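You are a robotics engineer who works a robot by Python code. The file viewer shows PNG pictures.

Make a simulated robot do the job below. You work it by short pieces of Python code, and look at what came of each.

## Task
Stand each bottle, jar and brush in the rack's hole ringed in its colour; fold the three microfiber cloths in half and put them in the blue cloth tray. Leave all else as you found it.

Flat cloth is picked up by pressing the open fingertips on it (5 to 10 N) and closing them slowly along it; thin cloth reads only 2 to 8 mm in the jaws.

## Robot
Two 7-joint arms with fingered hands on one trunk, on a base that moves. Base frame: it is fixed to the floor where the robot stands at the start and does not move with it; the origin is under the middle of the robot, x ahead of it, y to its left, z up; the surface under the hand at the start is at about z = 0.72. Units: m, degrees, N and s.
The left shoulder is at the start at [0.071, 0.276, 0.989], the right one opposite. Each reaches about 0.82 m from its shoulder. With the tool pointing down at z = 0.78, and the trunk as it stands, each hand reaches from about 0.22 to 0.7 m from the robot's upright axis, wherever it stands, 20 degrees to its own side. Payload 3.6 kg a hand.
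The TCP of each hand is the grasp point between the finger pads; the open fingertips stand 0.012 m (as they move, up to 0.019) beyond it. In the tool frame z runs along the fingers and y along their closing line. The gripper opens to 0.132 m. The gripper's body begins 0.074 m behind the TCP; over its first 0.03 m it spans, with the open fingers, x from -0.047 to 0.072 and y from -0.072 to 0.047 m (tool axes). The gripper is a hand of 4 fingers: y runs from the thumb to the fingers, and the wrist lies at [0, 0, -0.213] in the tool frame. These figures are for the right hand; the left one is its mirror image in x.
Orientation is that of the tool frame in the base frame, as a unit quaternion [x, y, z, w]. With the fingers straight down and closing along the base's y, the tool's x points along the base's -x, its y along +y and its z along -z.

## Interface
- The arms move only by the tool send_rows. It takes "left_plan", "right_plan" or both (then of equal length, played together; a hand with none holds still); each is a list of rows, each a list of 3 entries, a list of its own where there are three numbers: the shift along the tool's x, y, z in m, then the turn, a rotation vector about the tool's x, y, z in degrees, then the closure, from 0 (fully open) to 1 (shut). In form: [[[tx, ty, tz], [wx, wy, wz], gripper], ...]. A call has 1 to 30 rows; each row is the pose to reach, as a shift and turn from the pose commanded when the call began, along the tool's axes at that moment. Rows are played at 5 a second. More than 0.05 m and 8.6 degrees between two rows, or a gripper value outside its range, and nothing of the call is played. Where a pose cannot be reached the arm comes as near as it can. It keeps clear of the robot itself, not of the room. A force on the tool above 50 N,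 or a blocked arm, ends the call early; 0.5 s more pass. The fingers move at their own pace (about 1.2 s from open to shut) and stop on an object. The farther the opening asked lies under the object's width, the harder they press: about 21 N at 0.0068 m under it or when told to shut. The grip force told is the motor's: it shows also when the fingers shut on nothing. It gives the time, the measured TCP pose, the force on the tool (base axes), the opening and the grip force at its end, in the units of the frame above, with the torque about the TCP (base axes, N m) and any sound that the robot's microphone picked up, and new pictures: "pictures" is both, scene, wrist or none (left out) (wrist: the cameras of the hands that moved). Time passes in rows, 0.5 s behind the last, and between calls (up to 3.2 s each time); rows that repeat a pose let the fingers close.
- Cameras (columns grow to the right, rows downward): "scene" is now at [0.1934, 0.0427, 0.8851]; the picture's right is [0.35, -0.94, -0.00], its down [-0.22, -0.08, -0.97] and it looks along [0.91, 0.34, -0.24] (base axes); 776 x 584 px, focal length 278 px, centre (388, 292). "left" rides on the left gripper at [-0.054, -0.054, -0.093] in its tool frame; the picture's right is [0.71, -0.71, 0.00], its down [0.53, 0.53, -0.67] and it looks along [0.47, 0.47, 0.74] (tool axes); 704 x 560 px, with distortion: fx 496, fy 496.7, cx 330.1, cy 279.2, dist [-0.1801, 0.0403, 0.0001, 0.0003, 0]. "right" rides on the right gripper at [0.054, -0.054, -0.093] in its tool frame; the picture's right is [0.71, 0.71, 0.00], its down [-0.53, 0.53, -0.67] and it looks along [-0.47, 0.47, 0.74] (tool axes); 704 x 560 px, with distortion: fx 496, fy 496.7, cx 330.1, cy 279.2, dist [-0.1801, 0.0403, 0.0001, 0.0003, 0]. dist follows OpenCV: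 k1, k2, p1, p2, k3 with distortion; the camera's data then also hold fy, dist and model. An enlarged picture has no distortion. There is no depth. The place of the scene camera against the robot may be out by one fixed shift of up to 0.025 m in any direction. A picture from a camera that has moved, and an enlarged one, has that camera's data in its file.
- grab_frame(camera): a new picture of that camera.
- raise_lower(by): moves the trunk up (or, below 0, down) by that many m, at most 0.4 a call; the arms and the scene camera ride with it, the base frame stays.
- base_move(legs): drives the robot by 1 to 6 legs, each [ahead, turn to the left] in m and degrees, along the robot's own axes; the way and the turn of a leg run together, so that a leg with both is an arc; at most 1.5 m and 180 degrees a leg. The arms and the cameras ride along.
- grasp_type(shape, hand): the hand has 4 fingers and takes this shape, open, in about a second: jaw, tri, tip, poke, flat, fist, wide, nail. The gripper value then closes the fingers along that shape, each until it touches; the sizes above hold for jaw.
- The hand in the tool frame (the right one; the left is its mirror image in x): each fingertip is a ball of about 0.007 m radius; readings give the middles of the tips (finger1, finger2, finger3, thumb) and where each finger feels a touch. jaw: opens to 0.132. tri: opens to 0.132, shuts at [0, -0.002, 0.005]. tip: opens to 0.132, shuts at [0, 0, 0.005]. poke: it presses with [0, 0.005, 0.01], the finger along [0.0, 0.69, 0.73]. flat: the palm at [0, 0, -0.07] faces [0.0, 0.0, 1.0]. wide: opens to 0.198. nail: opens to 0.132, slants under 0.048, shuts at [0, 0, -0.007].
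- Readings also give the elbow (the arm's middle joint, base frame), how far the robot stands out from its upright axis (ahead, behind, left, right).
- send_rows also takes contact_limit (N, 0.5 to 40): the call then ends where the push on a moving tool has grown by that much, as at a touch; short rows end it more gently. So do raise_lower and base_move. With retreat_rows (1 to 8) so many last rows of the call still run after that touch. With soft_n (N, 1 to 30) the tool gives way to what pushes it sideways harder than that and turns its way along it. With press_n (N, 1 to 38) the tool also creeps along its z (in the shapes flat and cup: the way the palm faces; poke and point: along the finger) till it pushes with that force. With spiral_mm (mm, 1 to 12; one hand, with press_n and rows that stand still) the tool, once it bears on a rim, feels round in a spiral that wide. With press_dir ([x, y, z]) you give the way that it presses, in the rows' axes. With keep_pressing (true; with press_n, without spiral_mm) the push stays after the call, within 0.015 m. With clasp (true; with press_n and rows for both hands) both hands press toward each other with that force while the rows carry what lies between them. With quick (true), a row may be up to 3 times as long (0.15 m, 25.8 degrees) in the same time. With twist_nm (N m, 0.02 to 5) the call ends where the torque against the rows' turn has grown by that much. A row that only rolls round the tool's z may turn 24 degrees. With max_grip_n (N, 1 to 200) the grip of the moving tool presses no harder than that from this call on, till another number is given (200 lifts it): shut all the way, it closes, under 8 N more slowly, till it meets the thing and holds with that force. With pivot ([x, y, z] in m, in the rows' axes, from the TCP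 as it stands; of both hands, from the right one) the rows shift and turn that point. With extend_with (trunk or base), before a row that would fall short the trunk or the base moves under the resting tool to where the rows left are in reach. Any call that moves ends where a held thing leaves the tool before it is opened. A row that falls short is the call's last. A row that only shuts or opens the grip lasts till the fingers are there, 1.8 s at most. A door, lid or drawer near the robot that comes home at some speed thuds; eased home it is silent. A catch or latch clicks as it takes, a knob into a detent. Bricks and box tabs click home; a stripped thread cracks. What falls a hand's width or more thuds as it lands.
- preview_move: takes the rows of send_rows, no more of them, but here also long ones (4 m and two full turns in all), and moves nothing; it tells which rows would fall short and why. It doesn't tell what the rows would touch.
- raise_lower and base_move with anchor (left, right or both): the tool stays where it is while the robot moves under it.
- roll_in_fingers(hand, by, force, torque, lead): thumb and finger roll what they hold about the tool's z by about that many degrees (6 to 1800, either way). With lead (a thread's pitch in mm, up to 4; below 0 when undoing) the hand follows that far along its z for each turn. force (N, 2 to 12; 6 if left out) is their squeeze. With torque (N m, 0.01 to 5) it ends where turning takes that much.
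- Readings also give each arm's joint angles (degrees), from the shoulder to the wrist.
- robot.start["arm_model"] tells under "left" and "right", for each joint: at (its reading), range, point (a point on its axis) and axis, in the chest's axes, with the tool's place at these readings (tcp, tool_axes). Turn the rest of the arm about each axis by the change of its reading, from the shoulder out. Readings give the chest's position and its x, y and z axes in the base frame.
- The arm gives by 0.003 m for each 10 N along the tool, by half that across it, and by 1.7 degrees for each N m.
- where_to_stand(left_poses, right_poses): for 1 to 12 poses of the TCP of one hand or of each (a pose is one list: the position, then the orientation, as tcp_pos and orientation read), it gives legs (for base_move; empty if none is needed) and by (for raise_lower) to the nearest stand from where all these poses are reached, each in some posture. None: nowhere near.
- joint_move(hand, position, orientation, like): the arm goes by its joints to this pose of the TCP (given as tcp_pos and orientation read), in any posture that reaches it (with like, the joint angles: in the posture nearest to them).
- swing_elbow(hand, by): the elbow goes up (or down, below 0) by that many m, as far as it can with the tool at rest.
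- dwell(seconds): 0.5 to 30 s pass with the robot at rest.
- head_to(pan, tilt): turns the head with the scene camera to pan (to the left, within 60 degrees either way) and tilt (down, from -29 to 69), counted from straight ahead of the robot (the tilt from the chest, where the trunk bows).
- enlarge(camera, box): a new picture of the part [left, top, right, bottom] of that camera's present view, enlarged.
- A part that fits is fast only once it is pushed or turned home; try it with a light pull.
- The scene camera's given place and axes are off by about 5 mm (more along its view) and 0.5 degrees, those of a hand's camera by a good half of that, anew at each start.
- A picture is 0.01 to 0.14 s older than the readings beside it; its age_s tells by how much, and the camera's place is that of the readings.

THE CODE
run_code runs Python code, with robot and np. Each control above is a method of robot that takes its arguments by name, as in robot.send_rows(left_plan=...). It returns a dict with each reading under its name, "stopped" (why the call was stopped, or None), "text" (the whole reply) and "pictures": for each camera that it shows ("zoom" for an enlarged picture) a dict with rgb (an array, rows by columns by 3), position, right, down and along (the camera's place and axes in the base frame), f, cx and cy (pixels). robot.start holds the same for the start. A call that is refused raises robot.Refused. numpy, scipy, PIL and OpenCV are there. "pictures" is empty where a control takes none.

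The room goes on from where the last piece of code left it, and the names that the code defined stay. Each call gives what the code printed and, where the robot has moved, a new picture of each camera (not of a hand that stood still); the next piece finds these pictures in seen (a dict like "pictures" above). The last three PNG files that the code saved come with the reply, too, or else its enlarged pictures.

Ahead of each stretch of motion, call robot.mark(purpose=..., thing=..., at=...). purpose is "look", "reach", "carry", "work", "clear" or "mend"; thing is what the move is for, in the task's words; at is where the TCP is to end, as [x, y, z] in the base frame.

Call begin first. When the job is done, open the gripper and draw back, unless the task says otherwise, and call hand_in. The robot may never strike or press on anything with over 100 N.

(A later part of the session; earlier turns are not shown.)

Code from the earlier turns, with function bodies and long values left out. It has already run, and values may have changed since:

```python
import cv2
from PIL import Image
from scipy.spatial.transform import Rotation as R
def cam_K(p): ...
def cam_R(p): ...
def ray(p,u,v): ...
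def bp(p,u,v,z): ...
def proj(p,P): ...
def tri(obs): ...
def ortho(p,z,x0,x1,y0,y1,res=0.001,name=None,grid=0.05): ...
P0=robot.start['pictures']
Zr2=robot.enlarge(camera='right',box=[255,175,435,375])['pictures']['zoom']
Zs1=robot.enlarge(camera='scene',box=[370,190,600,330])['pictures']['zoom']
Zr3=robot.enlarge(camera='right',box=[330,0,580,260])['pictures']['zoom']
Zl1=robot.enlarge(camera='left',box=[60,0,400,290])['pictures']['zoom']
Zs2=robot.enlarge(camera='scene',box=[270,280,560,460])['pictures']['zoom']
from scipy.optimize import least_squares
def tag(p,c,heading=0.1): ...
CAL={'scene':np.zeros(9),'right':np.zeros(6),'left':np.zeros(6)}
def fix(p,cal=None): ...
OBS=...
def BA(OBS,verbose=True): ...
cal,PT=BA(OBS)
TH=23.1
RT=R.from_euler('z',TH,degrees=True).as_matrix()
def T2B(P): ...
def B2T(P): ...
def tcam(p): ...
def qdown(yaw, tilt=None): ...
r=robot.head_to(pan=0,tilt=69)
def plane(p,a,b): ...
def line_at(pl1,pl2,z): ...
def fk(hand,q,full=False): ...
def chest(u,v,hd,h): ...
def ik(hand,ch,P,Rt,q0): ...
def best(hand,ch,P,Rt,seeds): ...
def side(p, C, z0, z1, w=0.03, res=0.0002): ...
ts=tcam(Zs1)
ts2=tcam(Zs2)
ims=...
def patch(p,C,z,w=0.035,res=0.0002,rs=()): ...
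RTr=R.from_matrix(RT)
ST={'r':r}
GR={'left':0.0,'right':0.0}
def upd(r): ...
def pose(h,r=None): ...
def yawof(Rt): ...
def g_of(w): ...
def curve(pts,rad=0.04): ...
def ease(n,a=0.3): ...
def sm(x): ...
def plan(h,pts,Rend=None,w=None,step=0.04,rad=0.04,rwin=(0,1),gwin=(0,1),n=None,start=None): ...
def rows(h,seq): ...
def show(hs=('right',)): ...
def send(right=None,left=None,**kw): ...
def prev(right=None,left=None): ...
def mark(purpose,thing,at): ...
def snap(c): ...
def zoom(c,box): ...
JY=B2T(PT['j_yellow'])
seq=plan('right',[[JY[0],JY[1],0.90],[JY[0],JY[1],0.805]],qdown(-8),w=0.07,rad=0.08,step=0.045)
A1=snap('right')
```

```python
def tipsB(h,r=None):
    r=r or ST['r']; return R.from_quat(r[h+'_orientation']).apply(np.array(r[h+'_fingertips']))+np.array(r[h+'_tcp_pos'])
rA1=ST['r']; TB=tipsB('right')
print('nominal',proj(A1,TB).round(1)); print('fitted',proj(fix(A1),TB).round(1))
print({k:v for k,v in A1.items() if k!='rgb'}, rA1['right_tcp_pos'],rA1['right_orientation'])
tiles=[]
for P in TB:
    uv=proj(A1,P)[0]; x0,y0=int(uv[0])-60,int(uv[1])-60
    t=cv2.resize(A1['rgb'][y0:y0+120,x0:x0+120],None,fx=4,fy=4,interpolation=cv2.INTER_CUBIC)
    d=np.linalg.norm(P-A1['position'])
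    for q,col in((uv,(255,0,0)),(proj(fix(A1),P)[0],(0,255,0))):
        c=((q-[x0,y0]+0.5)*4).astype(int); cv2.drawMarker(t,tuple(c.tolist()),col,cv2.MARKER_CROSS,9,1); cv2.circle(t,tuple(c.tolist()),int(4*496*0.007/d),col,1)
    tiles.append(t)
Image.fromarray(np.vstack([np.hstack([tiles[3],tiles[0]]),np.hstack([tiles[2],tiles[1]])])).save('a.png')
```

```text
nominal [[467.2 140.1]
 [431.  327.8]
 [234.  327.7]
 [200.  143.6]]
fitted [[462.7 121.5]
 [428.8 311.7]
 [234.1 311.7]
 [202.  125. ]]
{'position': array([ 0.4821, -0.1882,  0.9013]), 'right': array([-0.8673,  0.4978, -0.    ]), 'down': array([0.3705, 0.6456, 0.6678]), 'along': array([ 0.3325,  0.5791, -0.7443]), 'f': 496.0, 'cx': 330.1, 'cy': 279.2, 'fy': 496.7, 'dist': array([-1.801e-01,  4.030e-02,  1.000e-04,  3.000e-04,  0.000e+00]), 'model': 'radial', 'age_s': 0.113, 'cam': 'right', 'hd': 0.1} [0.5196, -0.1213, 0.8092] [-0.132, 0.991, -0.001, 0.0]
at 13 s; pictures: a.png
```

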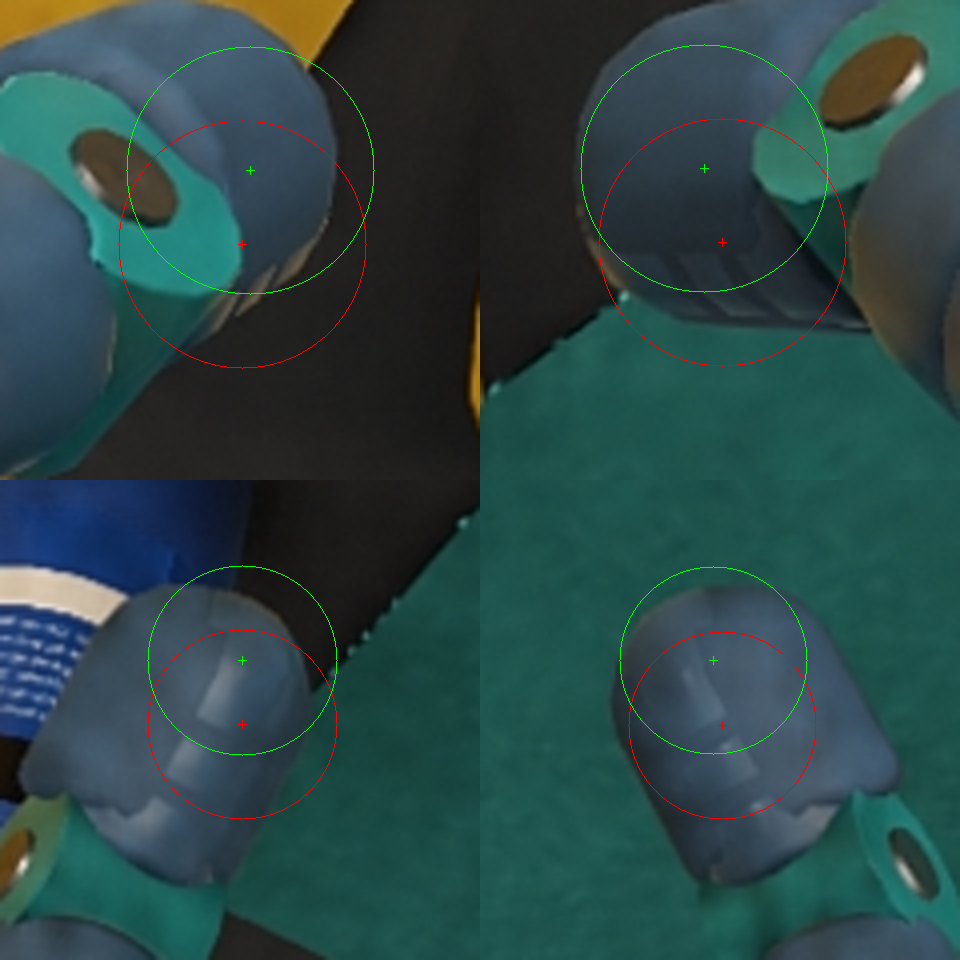

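```python
def pix_from_patch(p,C,z,px,py,w=0.05,res=0.0002):
    return tuple(proj(p,[C[0]+w-py*res,C[1]+w-px*res,z])[0])
OBS['j_yellow']=[(Zr3,305,209),(Zs2,676,208),(P0['right'],502,199),(A1,*pix_from_patch(tcam(A1),JY,0.7737,236.5,236))]
OBS['tNR'].append((A1,596,29))
cal,PT=BA(OBS,False); CAL.update(cal)
for c in cal: print(c,np.round(cal[c][:3],4),np.round(np.degrees(cal[c][3:6]),2),np.round(cal[c][6:],4))
for n in('j_yellow','tNR','h_yellow','h_red','s_green','c_blue'): print(n,B2T(PT[n]).round(4),[tuple(np.round(proj(fix(p),PT[n])[0]-[u,v],1).tolist()) for p,u,v in OBS[n]])
print('fitted',proj(fix(A1),TB).round(1))
```

```text
scene [-0.0001  0.0016 -0.0036] [ 0.33 -0.23  0.2 ] [-0.0101  0.0025 -0.0095]
right [ 0.0022  0.0012 -0.0024] [-0.18 -0.14 -0.09] []
left [ 0.0014 -0.0003  0.0075] [ 0.18 -0.1   0.09] []
j_yellow [ 0.4295 -0.3132  0.772 ] [(-1.9, 0.0), (-0.4, -0.6), (0.8, 4.4), (0.2, -1.0)]
tNR [ 0.3409 -0.2587  0.7214] [(0.3, -0.2), (-0.3, -0.2), (2.6, -0.8), (-0.5, 0.0)]
h_yellow [ 0.816  -0.5175  0.7533] [(-0.0, 0.1), (-0.0, 0.1)]
h_red [ 0.8145 -0.1918  0.7533] [(0.2, 0.4), (-0.3, -0.2), (-0.2, 0.5)]
s_green [ 0.8906 -0.5774  0.7532] [(0.4, 0.2), (0.4, -0.5)]
c_blue [ 0.5261 -0.318   0.821 ] [(0.2, 0.6), (-0.1, 1.6), (0.9, 1.2), (-0.1, 0.8)]
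fitted [[452.9 139.1]
 [421.  324.5]
 [227.1 324.7]
 [191.9 143.4]]
at 13 s; pictures: none, as the robot has not moved
```

```python
JY=B2T(PT['j_yellow'])
mark('reach','yellow jar',[JY[0],JY[1],0.764])
seq=plan('right',[[JY[0],JY[1],0.764]],qdown(-8),w=0.06,step=0.015)
seq.append((seq[-1][0],seq[-1][1],g_of(0.036)))
send(seq,max_grip_n=14); show()
```

```text
t 15.5 stopped: None | base [0.0006, 0.0008, 0.1] trunk [-0.36, 0.316]
right [ 0.4296 -0.3139  0.7637] yaw -7.9 z [ 0.004  0.005 -1.   ] w 0.0436 gf 14.2 F [-0.9 -1.1 -0.2] T [ 0.02  0.07 -0.03] q [78.7, 33.1, -80.4, 77.4, 83.7, -76.9, -45.0]
   tips [[0.0246, 0.0002, 0.0044], [0.0008, 0.0267, 0.0044], [-0.0268, -0.0004, 0.0039], [0.0, -0.0261, 0.0039]]
    right_touch : [[0.0213, -0.0001, 0.0044], [-0.0009, 0.0232, 0.0037], [-0.0225, -0.0003, 0.0038], [0.0001, -0.022, 0.004]]
    right joints allow a turn about the tool's z of : [220.0, -120.0]
at 16 s; pictures: scene, right
```

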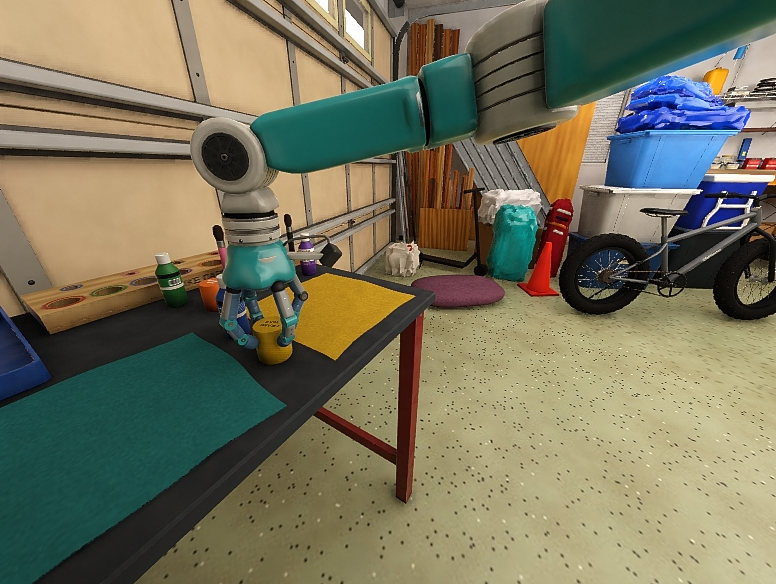

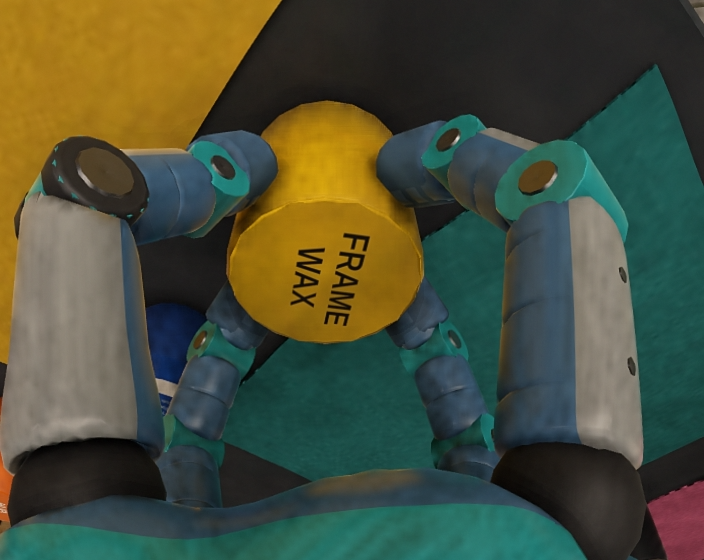

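```python
G1=snap('right'); rG1=ST['r']
def base_T():
    x,y,hd=ST['r']['robot x, y, heading']; p=B2T([x,y,0]); return p[0],p[1],hd-TH
def legs_to(u,v,hd,back=False):
    u0,v0,h0=base_T(); d=np.hypot(u-u0,v-v0); a=np.degrees(np.arctan2(v-v0,u-u0))
    if back: a+=180; d=-d
    w=lambda x:(x+180)%360-180
    return [[0,float(w(a-h0))],[float(d),0],[0,float(w(hd-a))]]
mark('carry','yellow jar',[0.816,-0.5175,0.815])
seq=plan('right',[[JY[0],JY[1],0.83],[JY[0]+0.01,JY[1]-0.06,0.915]],qdown(-8),step=0.04)
send(seq); show()
L=legs_to(0.10,-0.21,30); print(L)
if ST['r']['right_grip_width']>0.04:
    upd(robot.base_move(legs=L)); show(('right','left')); print(base_T())
```

```text
t 17.7 stopped: None | base [0.0006, 0.0008, 0.1] trunk [-0.36, 0.316]
right [ 0.4408 -0.3713  0.9142] yaw -8.0 z [-0.002 -0.001 -1.   ] w 0.0436 gf 14.4 F [ 0.1  0.1 -0.1] T [ 0.02 -0.04 -0.02] q [90.0, 42.4, -73.6, 75.8, 94.3, -90.5, -53.5]
   tips [[0.0246, 0.0002, 0.0044], [0.0008, 0.0267, 0.0044], [-0.0268, -0.0004, 0.0039], [0.0, -0.0261, 0.0039]]
    right_touch : [[0.0206, -0.0001, 0.0036], [-0.0012, 0.0227, 0.0041], [-0.0236, 0.0003, 0.0043], [-0.0003, -0.0222, 0.0046]]
    right joints allow a turn about the tool's z of : [220.0, -110.0]
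[[0, -41.78212115489558], [0.23267582287676736, 0], [0, 94.78212115489555]]
t 26.1 stopped: None | base [0.2222, -0.1954, 52.0] trunk [-0.36, 0.315]
right [ 0.6898 -0.1517  0.9141] yaw 43.9 z [ 0.007 -0.003 -1.   ] w 0.0436 gf 13.6 F [ 0.2 -0.2 -0.3] T [ 0.02  0.01 -0.02] q [90.0, 42.3, -73.5, 76.2, 93.8, -90.5, -52.8]
   tips [[0.0246, 0.0002, 0.0044], [0.0005, 0.0257, 0.0039], [-0.0268, -0.0004, 0.0039], [0.0, -0.0261, 0.0039]]
left [0.4309 0.0192 1.0261] yaw 28.9 z [-0.004 -0.004 -1.   ] w 0.1319 gf 0.0 F [-0.8 -0.5 -0.1] T [-0.   -0.01  0.02] q [92.7, 42.7, -54.3, 104.4, -77.9, 107.3, -6.2]
   tips [[-0.0737, 0.0002, 0.0048], [-0.0002, 0.0735, 0.0044], [0.0729, 0.0002, 0.005], [-0.0004, -0.073, 0.0063]]
    right_touch : [[0.0215, 0.0003, 0.0043], [-0.0022, 0.0218, 0.0039], [-0.0229, -0.0001, 0.0041], [0.0001, -0.0226, 0.0047]]
(np.float64(0.1277216641205542), np.float64(-0.2669104278859789), 28.9)
at 26 s; pictures: scene, right, left
```

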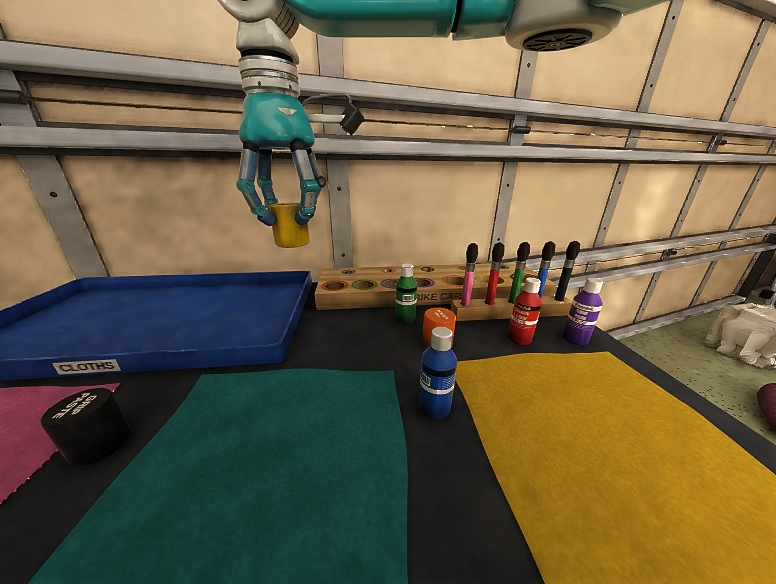

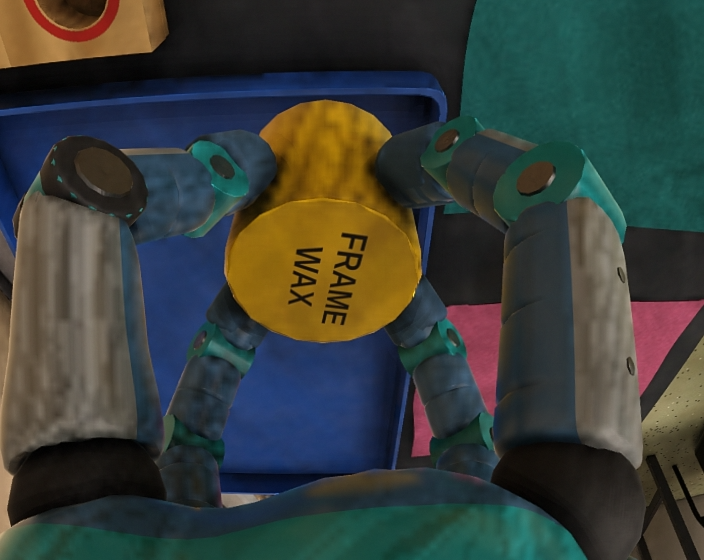

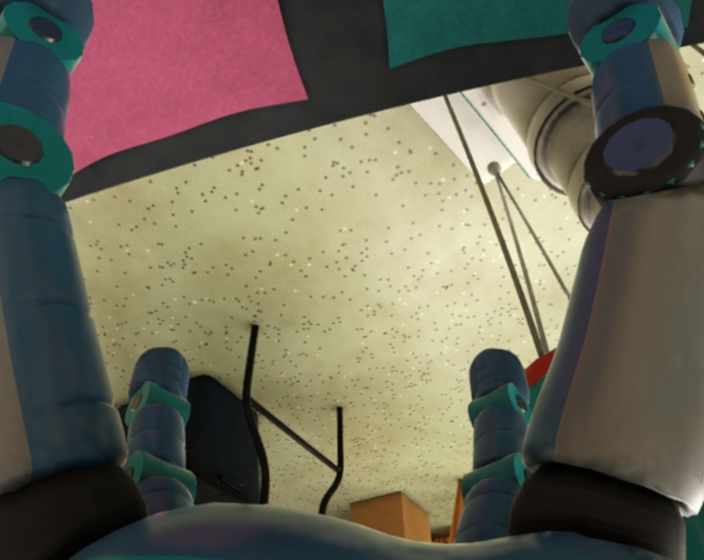

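```python
print(ST['r']['text'])
S3=snap('scene'); R3=snap('right'); L3=snap('left')
Zs4=zoom('scene',[305,230,615,370])
def over(p,pts,name,r=3):
    im=p['rgb'].copy()
    for uv in proj(fix(p),np.array(pts)):
        if 0<=uv[0]<im.shape[1] and 0<=uv[1]<im.shape[0]: cv2.drawMarker(im,(int(round(uv[0])),int(round(uv[1]))),(0,255,255),cv2.MARKER_CROSS,9,1)
    Image.fromarray(im).save(name)
over(Zs4,list(PT.values()),'a.png'); over(L3,list(PT.values()),'b.png'); over(R3,list(PT.values()),'c.png')
```

```text
time: 26.1
left_tcp_pos: [0.3888, 0.1867, 1.0261]
left_orientation: [-0.438, 0.899, -0.002, -0.002]
left_ft_force: [-0.5, -0.8, -0.1]
left_ft_torque: [0.0, -0.01, 0.02]
left_grip_width: 0.1319
left_gripper_force: 0.0
left_shape: jaw
left_fingertips: [[-0.0737, 0.0002, 0.0048], [-0.0002, 0.0735, 0.0044], [0.0729, 0.0002, 0.005], [-0.0004, -0.073, 0.0063]]
left_joint angles: [92.7, 42.7, -54.3, 104.4, -77.9, 107.3, -6.2]
left_elbow: [0.1395, 0.3049, 1.1505]
right_tcp_pos: [0.694, 0.1311, 0.9141]
right_orientation: [-0.552, 0.834, -0.002, 0.003]
right_ft_force: [0.3, -0.1, -0.3]
right_ft_torque: [0.01, 0.02, -0.02]
right_grip_width: 0.0436
right_gripper_force: 13.6
right_shape: jaw
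right_fingertips: [[0.0246, 0.0002, 0.0044], [0.0005, 0.0257, 0.0039], [-0.0268, -0.0004, 0.0039], [0.0, -0.0261, 0.0039]]
right_touch: [[0.0215, 0.0003, 0.0043], [-0.0022, 0.0218, 0.0039], [-0.0229, -0.0001, 0.0041], [0.0001, -0.0226, 0.0047]]
right_joint angles: [90.0, 42.3, -73.5, 76.2, 93.8, -90.5, -52.8]
right_elbow: [0.7331, -0.1563, 1.1249]
trunk travel left (down, up): [-0.36, 0.315]
robot x, y, heading: [0.2222, -0.1954, 52.0]
stands out: [0.611, 0.25, 0.439, 0.444]
chest position: [0.2306, -0.1882, 1.0837]
chest axes: [[0.6162, 0.7855, -0.0575], [-0.7868, 0.6172, 0.0001], [0.0356, 0.0452, 0.9983]]
head pan, tilt: [-35.1, 24.0]
at 26 s; pictures: a.png, b.png, c.png
```

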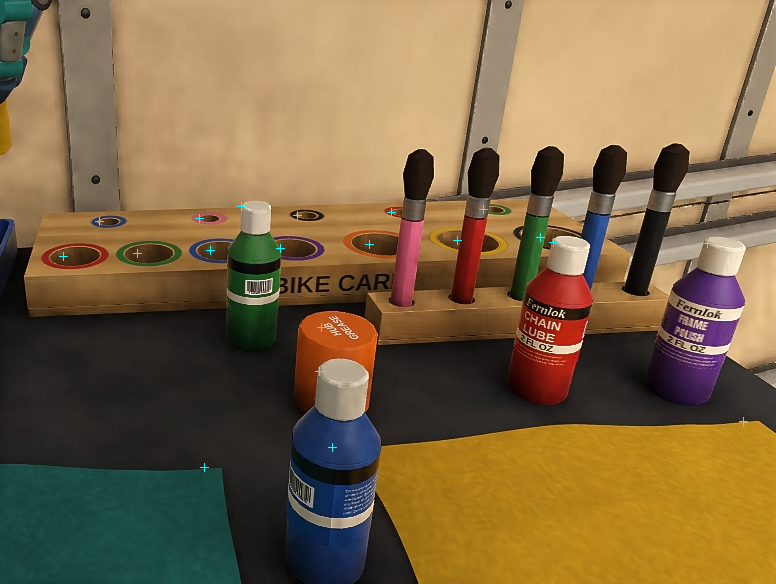

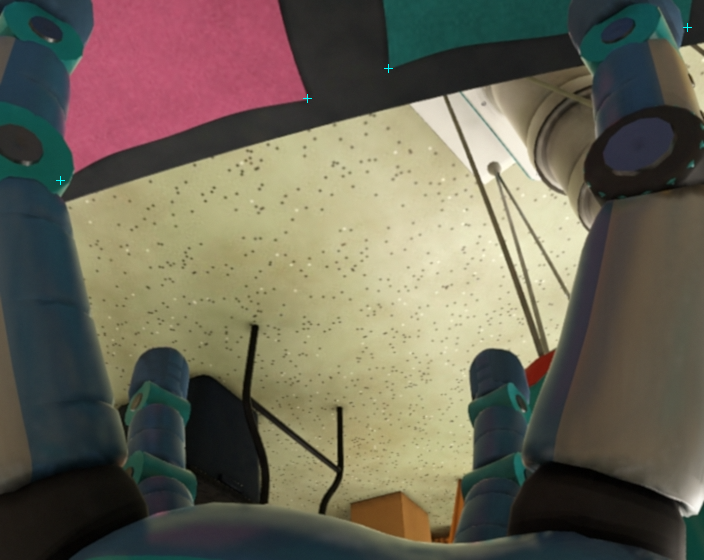

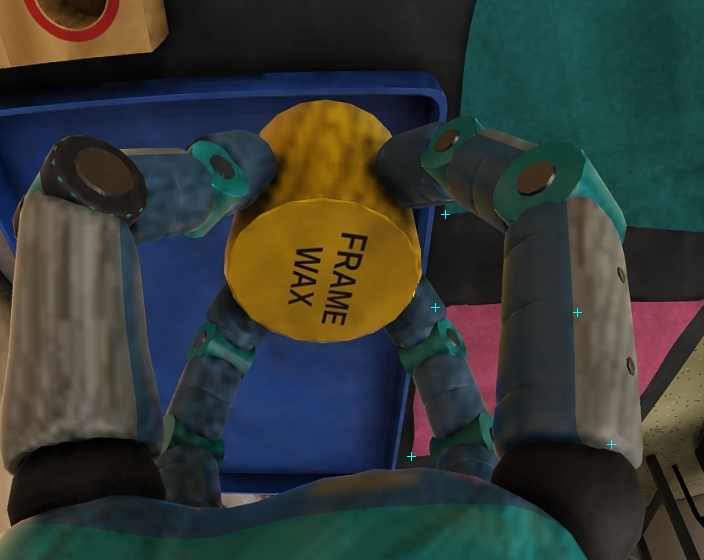

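```python
def fix(p,cal=None):
    cal=cal or CAL; c=cal[p['cam']]; q=dict(p); Rc=cam_R(p)
    U,_,Vt=np.linalg.svd(Rc); Rc=U@Vt
    pos=np.array(p['position'])+Rc.T@c[:3]
    if p['cam']=='scene': pos=pos+c[6:9]
    Rn=R.from_rotvec(c[3:6]).as_matrix()@Rc
    q['position']=pos;q['right'],q['down'],q['along']=Rn; return q
for n,uv in dict(h_red=(75,255),h_green=(149,253),s_blue=(109,221),s_pink=(209,218),s_black=(307,215),c_green=(256,205),c_blue=(343,369),c_red=(570,243),c_purple=(726,244),j_orange=(338,328),tFR=(222,468),yFR=(758,421)).items(): OBS[n].append((Zs4,*uv))
OBS['pNR'].append((L3,308,99)); OBS['tNL'].append((L3,390,68))
cal,PT=BA(OBS,False); CAL.update(cal)
for c in cal: print(c,np.round(cal[c][:3],4),np.round(np.degrees(cal[c][3:6]),2),np.round(cal[c][6:],4))
for n in PT: print(n,B2T(PT[n]).round(4),[tuple(np.round(proj(fix(p),PT[n])[0]-[u,v],1).tolist()) for p,u,v in OBS[n]])
H=B2T(PT['h_yellow'])
seq=plan('right',[[0.82,-0.30,0.90],[H[0],H[1],0.87],[H[0],H[1],0.812]],qdown(45),rad=[0.1,0.04],step=0.04)
t=prev(seq)
if t.startswith('every'):
    send(seq); show()
```

```text
scene [-0.      0.0023 -0.0044] [ 0.3  -0.3   0.23] [-0.0086  0.0023 -0.0083]
right [ 0.0005  0.0013 -0.004 ] [-0.12 -0.11 -0.1 ] []
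left [ 0.0012 -0.0008  0.0061] [ 0.17 -0.09  0.07] []
tFL [ 0.6102 -0.0331  0.7222] [(-0.0, -0.2), (-0.2, 0.3), (-0.4, -0.2)]
tFR [ 0.5928 -0.2816  0.7223] [(0.4, 0.4), (0.4, 0.2), (-0.5, -1.1), (-1.3, -0.5), (-0.3, -0.2)]
tNR [ 0.3413 -0.2603  0.7222] [(0.3, -0.3), (-0.4, -0.1), (2.9, -0.9), (-0.6, 0.0)]
tNL [ 0.3598 -0.0117  0.7211] [(0.3, -0.3), (0.0, 0.4), (0.3, 0.4), (-0.4, -0.2), (-0.4, 0.2)]
pFR [0.6055 0.0595 0.7219] [(0.2, 0.1), (0.3, -0.1), (-0.1, 0.5)]
pFL [0.6013 0.3092 0.7218] [(0.2, 0.0), (-0.1, -0.0), (0.1, 0.5)]
pNR [0.3532 0.0579 0.7219] [(-0.7, 0.7), (-0.1, -1.8), (0.0, 0.2), (1.7, -0.0), (0.2, -0.4)]
pNL [0.3499 0.3059 0.7228] [(-0.2, 0.7), (-0.3, -1.1), (-0.3, 0.0)]
yNL [ 0.3496 -0.351   0.7221] [(-0.1, 0.2), (0.8, -1.6), (-1.0, 2.1)]
yFL [ 0.6021 -0.3542  0.7221] [(-0.4, 0.3), (0.2, -0.2)]
yFR [ 0.6015 -0.6041  0.7215] [(-1.0, -0.2), (0.4, 1.0), (-0.3, -1.1), (0.6, -0.0)]
h_red [ 0.8155 -0.1935  0.7547] [(0.2, 0.5), (-0.5, -0.1), (-0.1, 0.0), (-0.1, 0.6)]
h_green [ 0.8153 -0.252   0.7546] [(0.4, -0.4), (-0.0, -0.8), (0.1, 0.1)]
h_blue [ 0.8153 -0.3104  0.7546] [(0.1, 0.3), (0.1, -0.8), (0.2, -0.6)]
h_purple [ 0.815  -0.3681  0.7546] [(-0.5, -0.1), (0.5, 0.1), (-0.4, -0.4), (-0.1, -0.4)]
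h_orange [ 0.817  -0.444   0.7546] [(0.3, 0.7), (0.5, 0.2)]
h_yellow [ 0.8167 -0.5196  0.7547] [(-0.1, 0.1), (-0.0, 0.2)]
h_black [ 0.8166 -0.5943  0.7547] [(-0.1, 0.3), (0.0, 0.5)]
s_blue [ 0.8924 -0.2191  0.7547] [(-0.1, 0.3), (-0.1, 0.1), (0.1, 0.2)]
s_pink [ 0.8922 -0.3093  0.7547] [(-0.8, 0.2), (0.8, -1.1), (-0.3, 0.1), (-0.6, -0.7), (0.3, -0.0)]
s_black [ 0.8914 -0.3997  0.7547] [(-0.3, 0.3), (0.1, -0.2), (-0.1, 0.1), (0.0, 0.1)]
s_red [ 0.8911 -0.4895  0.7546] [(0.2, 0.2), (0.2, -0.1)]
s_green [ 0.8915 -0.5797  0.7546] [(0.3, 0.2), (0.4, -0.4)]
c_green [ 0.7278 -0.3207  0.8221] [(0.0, 1.2), (0.1, 0.5), (0.6, 0.3), (0.0, 0.6)]
c_blue [ 0.5268 -0.3196  0.8225] [(0.4, 1.3), (-0.2, 2.6), (1.0, 0.4), (0.0, 0.1), (0.0, 0.8)]
c_red [ 0.6477 -0.4901  0.8213] [(-0.1, 0.0), (-0.2, -0.8), (-0.2, 0.2), (-0.1, -0.4)]
c_purple [ 0.6369 -0.5786  0.8216] [(-0.3, -1.2), (0.7, 0.2), (-0.8, -0.4)]
j_orange [ 0.6482 -0.3568  0.7727] [(-0.0, 0.2), (-0.2, -0.2), (-0.1, 0.7), (0.3, 0.5), (0.8, 0.3), (-0.3, -0.4)]
j_yellow [ 0.43   -0.3149  0.773 ] [(-1.9, 0.1), (-0.3, -0.7), (0.5, 4.5), (0.3, -1.1)]
j_black [0.5155 0.0157 0.773 ] [(0.1, -0.6), (-1.6, 0.4), (0.2, -0.2)]
every row is in reach
right fingertips at the last pose, as now bent (base frame): [[0.946, -0.181, 0.808], [0.931, -0.148, 0.808], [0.966, -0.132, 0.808], [0.98, -0.167, 0.808]]
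t 30.4 stopped: None | base [0.2223, -0.1954, 52.0] trunk [-0.36, 0.315]
right [ 0.8172 -0.5192  0.8117] yaw 44.7 z [ 0.002 -0.002 -1.   ] w 0.0433 gf 13.6 F [ 0.1  0.6 -0.1] T [-0.   -0.01 -0.03] q [62.7, 80.1, -71.5, 73.6, 96.9, -75.1, -99.6]
   tips [[0.0246, 0.0002, 0.0044], [0.0005, 0.0257, 0.0039], [-0.0268, -0.0004, 0.0039], [0.0, -0.0261, 0.0039]]
    right_touch : [[0.0215, 0.0003, 0.0035], [-0.0012, 0.0225, 0.0043], [-0.023, 0.0002, 0.0037], [-0.0003, -0.0227, 0.0041]]
    right joints allow a turn about the tool's z of : [270.0, -70.0]
at 30 s; pictures: scene, right
```

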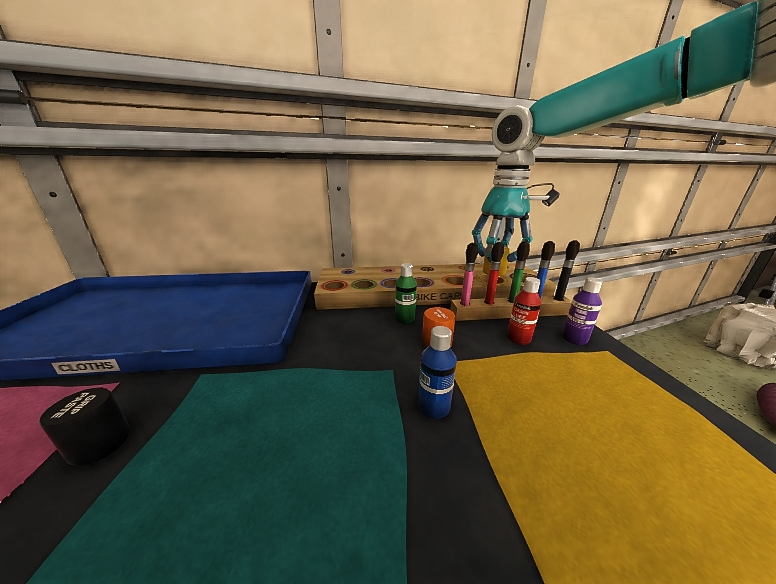

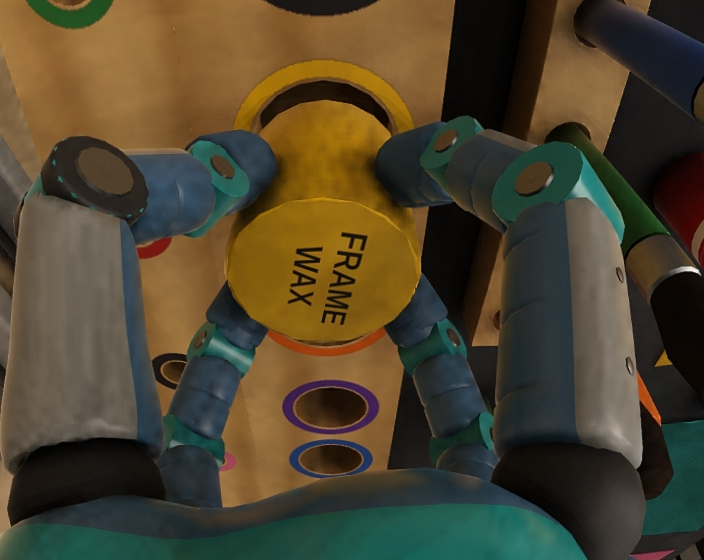

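```python
from scipy.ndimage import map_coordinates, gaussian_filter1d
ZR=0.7547; ZT=0.7212
def samp(p,P):
    uv=proj(p,P.reshape(-1,3)); im=p['rgb'].astype(float)
    ok=(uv[:,0]>1)&(uv[:,1]>1)&(uv[:,0]<im.shape[1]-2)&(uv[:,1]<im.shape[0]-2)
    c=np.stack([map_coordinates(im[...,k],[uv[:,1],uv[:,0]],order=1,mode='nearest') for k in range(3)],-1)
    return c.reshape(*P.shape[:-1],3),ok.reshape(P.shape[:-1])
def fitc(p,C,z,r0,a0=0,a1=360,band=0.003,free=False,sign=0,n=60,tol=0.00035):
    # circle in a level plane; angles from +u towards +v; sign +1: brighter outside, -1: darker outside
    A=np.radians(np.linspace(a0,a1,n)); rs=np.arange(r0-band,r0+band,0.00005)
    P=np.stack([C[0]+np.outer(np.cos(A),rs),C[1]+np.outer(np.sin(A),rs),np.full((n,len(rs)),z)],-1)
    c,ok=samp(p,P); g=gaussian_filter1d(np.log(c+12),4,axis=1,order=1)
    m=np.linalg.norm(g,axis=2) if sign==0 else sign*g.sum(2)
    k=m.argmax(1); good=ok.all(1)&(k>2)&(k<len(rs)-3)
    E=P[np.arange(n),k,:2][good]
    if len(E)<6: return None
    rng=np.random.default_rng(0); bst=None
    for _ in range(400):
        i=rng.choice(len(E),3,replace=False); a=E[i]
        try: s=np.linalg.solve(np.c_[2*a,np.ones(3)],(a**2).sum(1))
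        except Exception: continue
        rr=np.sqrt(s[2]+s[0]**2+s[1]**2)
        if abs(rr-r0)>0.0012 or np.hypot(*(s[:2]-C[:2]))>band*1.6: continue
        inl=np.abs(np.linalg.norm(E-s[:2],axis=1)-rr)<tol
        if bst is None or inl.sum()>bst.sum(): bst=inl
    if bst is None: return None
    Ei=E[bst]
    f=lambda x:np.linalg.norm(Ei-x[:2],axis=1)-(x[2] if free else r0)
    x=least_squares(lambda x:np.r_[f(x),1e-6*(x[2]-r0)],[C[0],C[1],r0],x_scale=1e-3).x
    return dict(c=x[:2],r=x[2] if free else r0,n=int(bst.sum()),rms=float(np.std(f(x))),E=Ei,z=z)
def drawfits(p,fits,name,box=None,k=2):
    im=cv2.resize(p['rgb'],None,fx=k,fy=k,interpolation=cv2.INTER_CUBIC)
    for f in fits:
        if not f: continue
        A=np.radians(np.arange(0,360,6))
        for uv in proj(p,np.c_[f['c'][0]+f['r']*np.cos(A),f['c'][1]+f['r']*np.sin(A),np.full(len(A),f['z'])]): cv2.circle(im,(int((uv[0]+.5)*k),int((uv[1]+.5)*k)),1,(0,255,255),-1)
        for uv in proj(p,np.c_[f['E'],np.full(len(f['E']),f['z'])]): cv2.circle(im,(int((uv[0]+.5)*k),int((uv[1]+.5)*k)),1,(255,0,255),-1)
    if box: im=im[box[1]*k:box[3]*k,box[0]*k:box[2]*k]
    Image.fromarray(im).save(name)
def fs(f): return None if f is None else (f['c'].round(4).tolist(),round(f['r'],4),f['n'],round(f['rms']*1000,2))
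def tipc(h='right'):
    p,Rr=pose(h); t=np.array(ST['r'][h+'_fingertips']); return p+Rr.apply([(t[0,0]+t[2,0])/2,(t[1,1]+t[3,1])/2,0])
B1=snap('right'); p=tcam(B1); tp=pose('right')[0]
print('tcp',tp.round(4),'tips centre',tipc().round(4),'hole est',H.round(4))
fits=[]
for free in(True,False):
    a=fitc(p,H,ZR,0.024,210,330,band=0.002,free=free,sign=1); b=fitc(p,H,ZR,0.031,205,335,band=0.002,free=free)
    c=fitc(p,tp,tp[2]-(0.7637-ZT),0.0222,205,335,band=0.002,free=free,sign=-1); d=fitc(p,tp,tp[2]+(0.773-0.7637),0.0218,0,360,band=0.003,free=free)
    print('hole',fs(a),'\nring',fs(b),'\nbottom',fs(c),'\ntop',fs(d))
for n in('h_purple','h_blue'):
    e=fitc(p,B2T(PT[n]),ZR,0.026,free=True); print(n,B2T(PT[n]).round(4),fs(e)); fits.append(e)
drawfits(p,[a,b,c,d]+fits,'a.png',[170,20,490,500])
```

```text
tcp [ 0.8172 -0.5192  0.8117] tips centre [ 0.8182 -0.5185  0.8117] hole est [ 0.8167 -0.5196  0.7547]
hole ([0.8176, -0.5192], np.float64(0.0245), 60, 0.1) 
ring ([0.8177, -0.519], np.float64(0.0318), 55, 0.11) 
bottom ([0.8172, -0.5193], np.float64(0.0237), 55, 0.06) 
top ([0.8174, -0.5199], np.float64(0.0226), 42, 0.16)
hole ([0.8176, -0.5199], 0.024, 60, 0.14) 
ring ([0.8177, -0.52], 0.031, 55, 0.2) 
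bottom ([0.8172, -0.5211], 0.0222, 55, 0.32) 
top ([0.8175, -0.5201], 0.0218, 42, 0.25)
h_purple [ 0.815  -0.3681  0.7546] ([0.8159, -0.365], np.float64(0.0265), 44, 0.12)
h_blue [ 0.8153 -0.3104  0.7546] ([0.8159, -0.3057], np.float64(0.0264), 24, 0.17)
at 30 s; pictures: a.png
```

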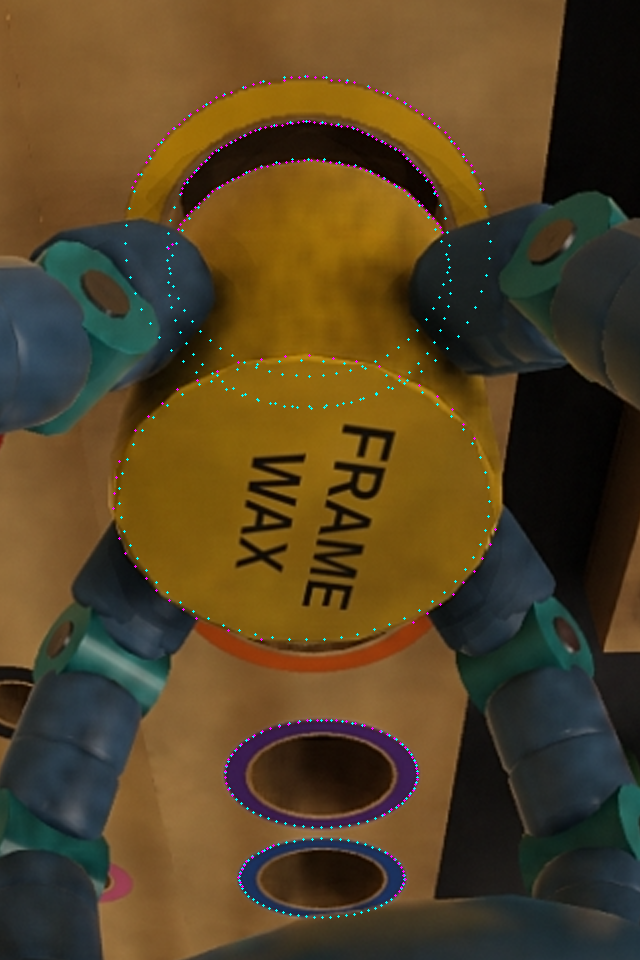

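```python
mark('carry','yellow jar',[0.8175,-0.5191,0.772])
seq=plan('right',[[0.8175,-0.5191,0.80],[0.8175,-0.5191,0.7685]],qdown(45),step=0.006,rad=0.002)
send(seq,contact_limit=5); show()
```

```text
t 32.8 stopped: None | base [0.2223, -0.1954, 52.0] trunk [-0.36, 0.315]
right [ 0.8177 -0.518   0.7705] yaw 45.1 z [ 0.002  0.    -1.   ] w 0.0439 gf 13.4 F [-0.3 -1.5  3.4] T [ 0.04 -0.01 -0.03] q [60.2, 76.8, -74.0, 70.5, 96.6, -70.0, -100.9]
   tips [[0.0246, 0.0002, 0.0044], [0.0005, 0.0257, 0.0039], [-0.0268, -0.0004, 0.0039], [0.0, -0.0261, 0.0039]]
    right_touch : [[0.0212, -0.0003, 0.0038], [-0.0009, 0.0213, 0.0045], [-0.0227, 0.0005, 0.0041], [0.0007, -0.0217, 0.0046]]
    right joints allow a turn about the tool's z of : [270.0, -70.0]
at 33 s; pictures: scene, right
```

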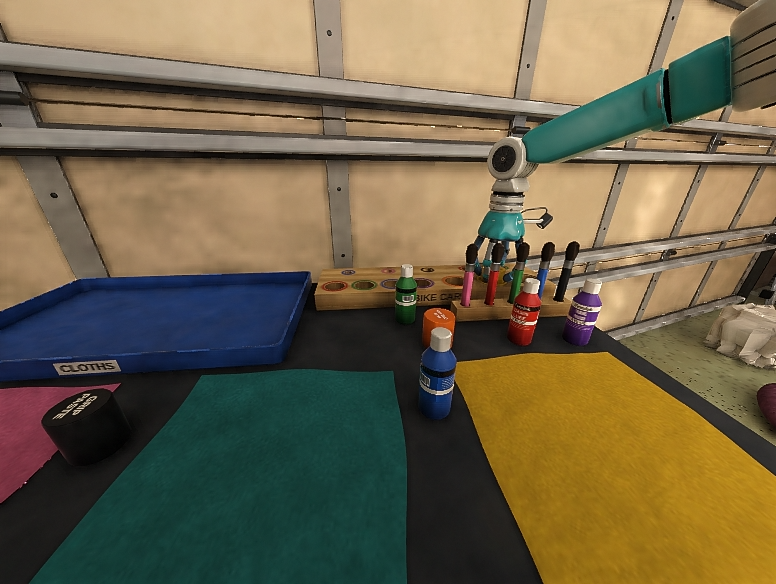

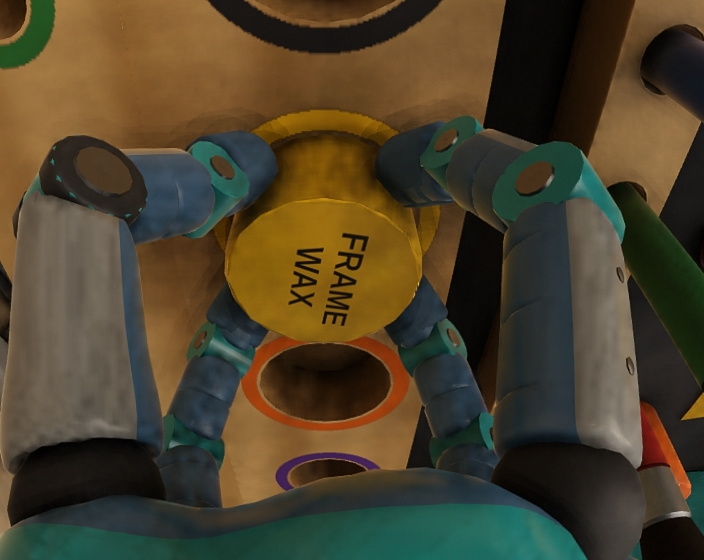

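```python
B2=snap('right')
def leave_to(via,w_open,Rend,w_end=None,up=0.03,rad=0.04,step=0.04,h='right',rwin=(0.25,0.85)):
    p,Rr=pose(h); g=g_of(w_open); GR[h]=g
    s=plan(h,via,Rend,w=w_end,rad=rad,step=step,rwin=rwin,gwin=(0.3,0.8))
    return [(p,Rr,g)]+s
JO=B2T(PT['j_orange']); p0=pose('right')[0]
mark('clear','yellow jar',[p0[0],p0[1],0.80])
send([(p0,pose('right')[1],g_of(0.06))])
mark('reach','orange jar',[JO[0],JO[1],0.80])
seq=plan('right',[[p0[0],p0[1],0.85],[0.80,-0.44,0.895],[JO[0],JO[1],0.89],[JO[0],JO[1],0.80]],qdown(45),w=0.064,rad=[0.04,0.05,0.04])
t=prev(seq)
if t.startswith('every'):
    send(seq); show()
A2=snap('right'); p=tcam(A2)
f=fitc(p,JO,0.773,0.0218,free=True,band=0.004); print(JO.round(4),fs(f)); drawfits(p,[f],'a.png',[170,20,490,300])
```

```text
every row is in reach
right fingertips at the last pose, as now bent (base frame): [[0.722, -0.108, 0.797], [0.702, -0.06, 0.797], [0.75, -0.039, 0.796], [0.77, -0.087, 0.797]]
t 37.3 stopped: None | base [0.2223, -0.1955, 52.0] trunk [-0.36, 0.315]
right [ 0.6477 -0.3577  0.8008] yaw 45.1 z [-0.002 -0.002 -1.   ] w 0.0634 gf 0.1 F [-0.1  0.6  0.3] T [ 0.02  0.04 -0.01] q [68.2, 75.1, -76.2, 114.4, 84.9, -74.5, -51.8]
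   tips [[0.0376, 0.0003, 0.0048], [-0.0001, 0.0387, 0.0045], [-0.038, 0.0001, 0.005], [-0.0001, -0.0374, 0.0049]]
    right joints allow a turn about the tool's z of : [220.0, -120.0]
[ 0.6482 -0.3568  0.7727] ([0.6489, -0.3587], np.float64(0.0226), 39, 0.16)
at 37 s; pictures: scene, right, a.png
```

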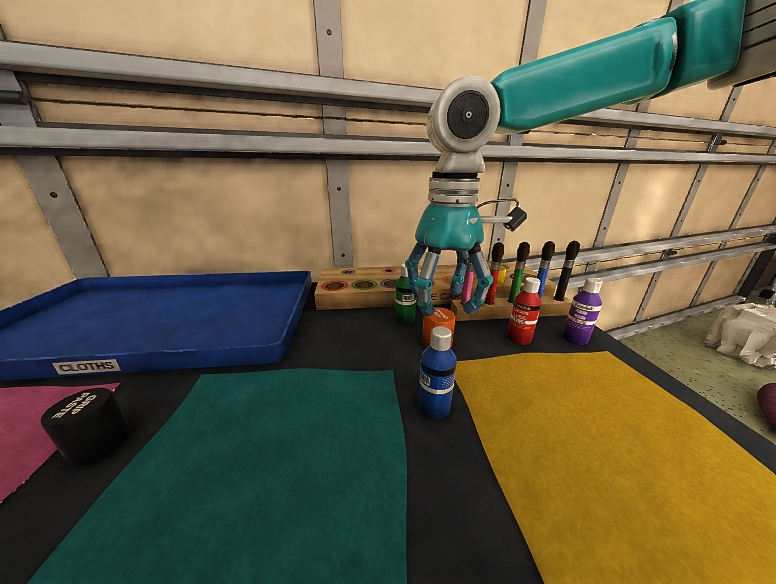

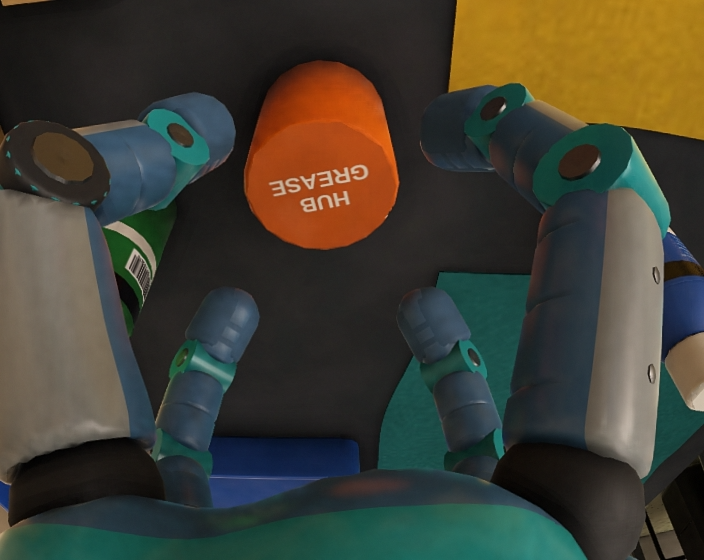

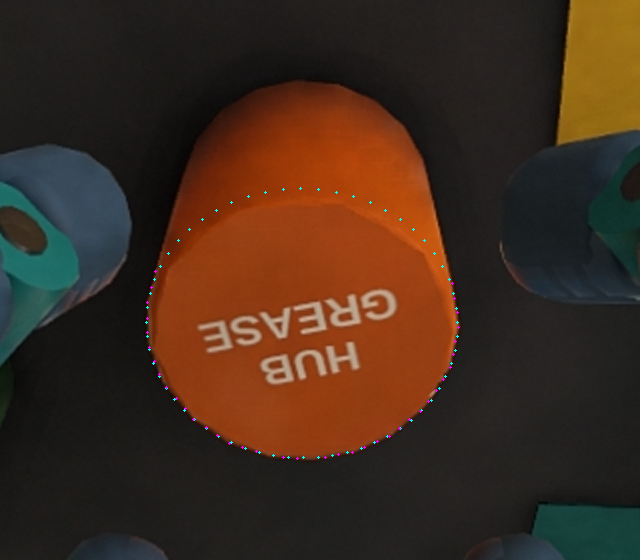

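```python
def pick(thing,P,w_close,force=14,w_open=None,Rg=None):
    mark('reach',thing,P)
    seq=plan('right',[P],Rg or qdown(45),w=w_open,step=0.015)
    seq.append((seq[-1][0],seq[-1][1],g_of(w_close)))
    send(seq,max_grip_n=force); show()
    return pose('right')[0]
pk=pick('orange jar',[0.6485,-0.3578,0.764],0.036,w_open=0.06)
H=B2T(PT['h_orange'])
if abs(ST['r']['right_grip_width']-0.0436)<0.003:
    mark('carry','orange jar',[H[0],H[1],0.772])
    seq=plan('right',[[pk[0],pk[1],0.915],[H[0],H[1],0.915],[H[0],H[1],0.81]],qdown(45),rad=0.04)
    t=prev(seq)
    if t.startswith('every'): send(seq); show()
def check(H,rh,rr,dzb,rb,name='a.png',band=0.0025):
    B=snap('right'); p=tcam(B); tp=pose('right')[0]
    a=fitc(p,H,ZR,rh,210,330,band=band,sign=1); b=fitc(p,H,ZR,rr,205,335,band=band)
    c=fitc(p,tp,tp[2]-dzb,rb,205,335,band=band)
    print('tcp',tp.round(4),'tips centre',tipc().round(4),'hole est',H.round(4)); print('hole',fs(a),'\nring',fs(b),'\nbottom',fs(c))
    drawfits(p,[a,b,c],name,[170,20,490,360]); return B,a,b,c
B3,a,b,c=check(H,0.0245,0.0318,pk[2]-ZT,0.0237)
```

```text
t 39.6 stopped: None | base [0.2223, -0.1954, 52.0] trunk [-0.36, 0.315]
right [ 0.6485 -0.3565  0.7669] yaw 45.0 z [-0.001  0.004 -1.   ] w 0.0456 gf 13.7 F [-0.5 -0.3 -0.5] T [-0.01  0.03  0.01] q [64.7, 72.6, -77.6, 112.1, 81.0, -71.0, -51.6]
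   tips [[0.0261, 0.0006, 0.0042], [0.0002, 0.0266, 0.004], [-0.0257, -0.0004, 0.0044], [0.0001, -0.0257, 0.0038]]
    right_touch : [[0.0224, 0.0009, 0.0037], [0.0002, 0.0215, 0.004], [-0.0221, -0.0003, 0.0031], [0.0001, -0.0222, 0.0037]]
    right joints allow a turn about the tool's z of : [220.0, -120.0]
every row is in reach
right fingertips at the last pose, as now bent (base frame): [[0.916, -0.112, 0.804], [0.902, -0.078, 0.804], [0.936, -0.064, 0.804], [0.95, -0.098, 0.804]]
t 42.8 stopped: None | base [0.2223, -0.1954, 52.0] trunk [-0.36, 0.315]
right [ 0.8164 -0.4425  0.8096] yaw 45.0 z [-0.001  0.004 -1.   ] w 0.0455 gf 14.1 F [ 0.2  1.1 -1.2] T [0.01 0.01 0.02] q [67.4, 72.0, -73.1, 72.9, 94.4, -76.6, -91.6]
   tips [[0.0261, 0.0006, 0.0042], [0.0002, 0.0266, 0.004], [-0.0257, -0.0004, 0.0044], [-0.0002, -0.0264, 0.0039]]
    right_touch : [[0.0213, 0.0003, 0.0041], [-0.0002, 0.0219, 0.0048], [-0.022, 0.0003, 0.0041], [0.0006, -0.0225, 0.0041]]
    right joints allow a turn about the tool's z of : [260.0, -80.0]
tcp [ 0.8164 -0.4425  0.8096] tips centre [ 0.8161 -0.4425  0.8096] hole est [ 0.817  -0.444   0.7546]
hole ([0.8171, -0.4448], 0.0245, 59, 0.14) 
ring ([0.8172, -0.4444], 0.0318, 60, 0.12) 
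bottom ([0.8157, -0.4434], 0.0237, 56, 0.1)
at 43 s; pictures: scene, right, a.png
```

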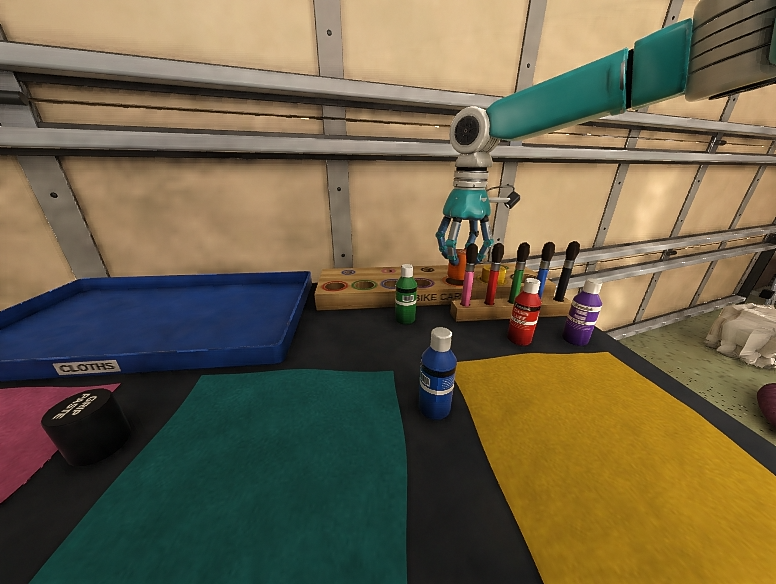

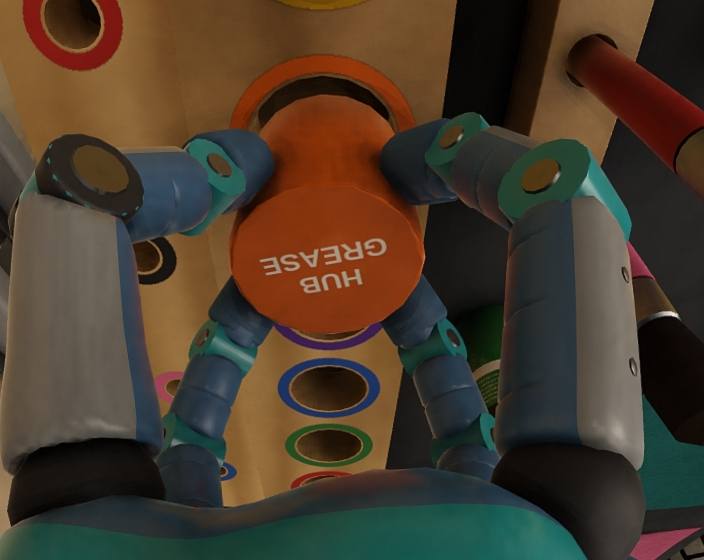

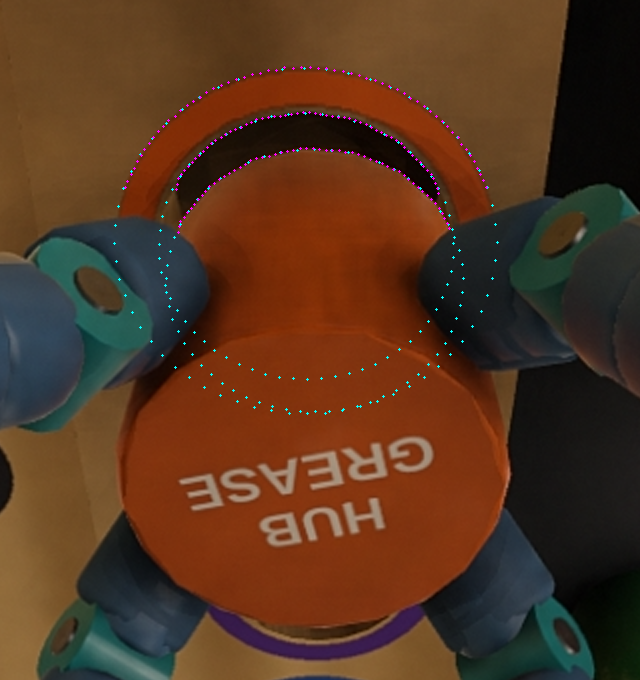

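```python
g=robot.grab_frame(camera='right'); print(g['text']); print([k for k in g])
def tcp_from_cam(p,h='right'):
    q0=A1; Rt0=R.from_quat(rA1['right_orientation'])
    Rc=cam_R(p); 
    M=np.array([[0.7071,0.7071,0],[-0.5263,0.5263,-0.6678],[-0.4722,0.4722,0.7443]])
    Rt=Rc.T@M
    return B2T(p['position']-Rt@np.array([0.0537,-0.0537,-0.0925])),B2T(Rt[:,2])
for nm,pp in (('A1',A1),('B1',B1),('B2',B2),('A2',A2),('B3',B3),('now',g['pictures']['right']),('seen',seen['right'])): print(nm,[x.round(4) for x in tcp_from_cam(pp)])
```

```text
taken
['stopped', 'text', 'taken', 'pictures']
A1 [array([ 0.4302, -0.3165,  0.8088]), array([ 0.000e+00, -1.000e-04, -9.999e-01])]
B1 [array([ 0.8163, -0.5203,  0.8122]), array([ 1.1e-03,  7.0e-04, -1.0e+00])]
B2 [array([ 0.817 , -0.52  ,  0.7697]), array([ 6.e-04,  5.e-04, -1.e+00])]
A2 [array([ 0.647 , -0.3567,  0.8014]), array([ 1.000e-03, -8.000e-04, -9.999e-01])]
B3 [array([ 0.8157, -0.4434,  0.8088]), array([-0.0021,  0.0049, -1.    ])]
now [array([ 0.8157, -0.4434,  0.8088]), array([-0.0021,  0.0049, -1.    ])]
seen [array([ 0.8157, -0.4434,  0.8088]), array([-0.0021,  0.0049, -1.    ])]
at 43 s; pictures: none, as the robot has not moved
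```

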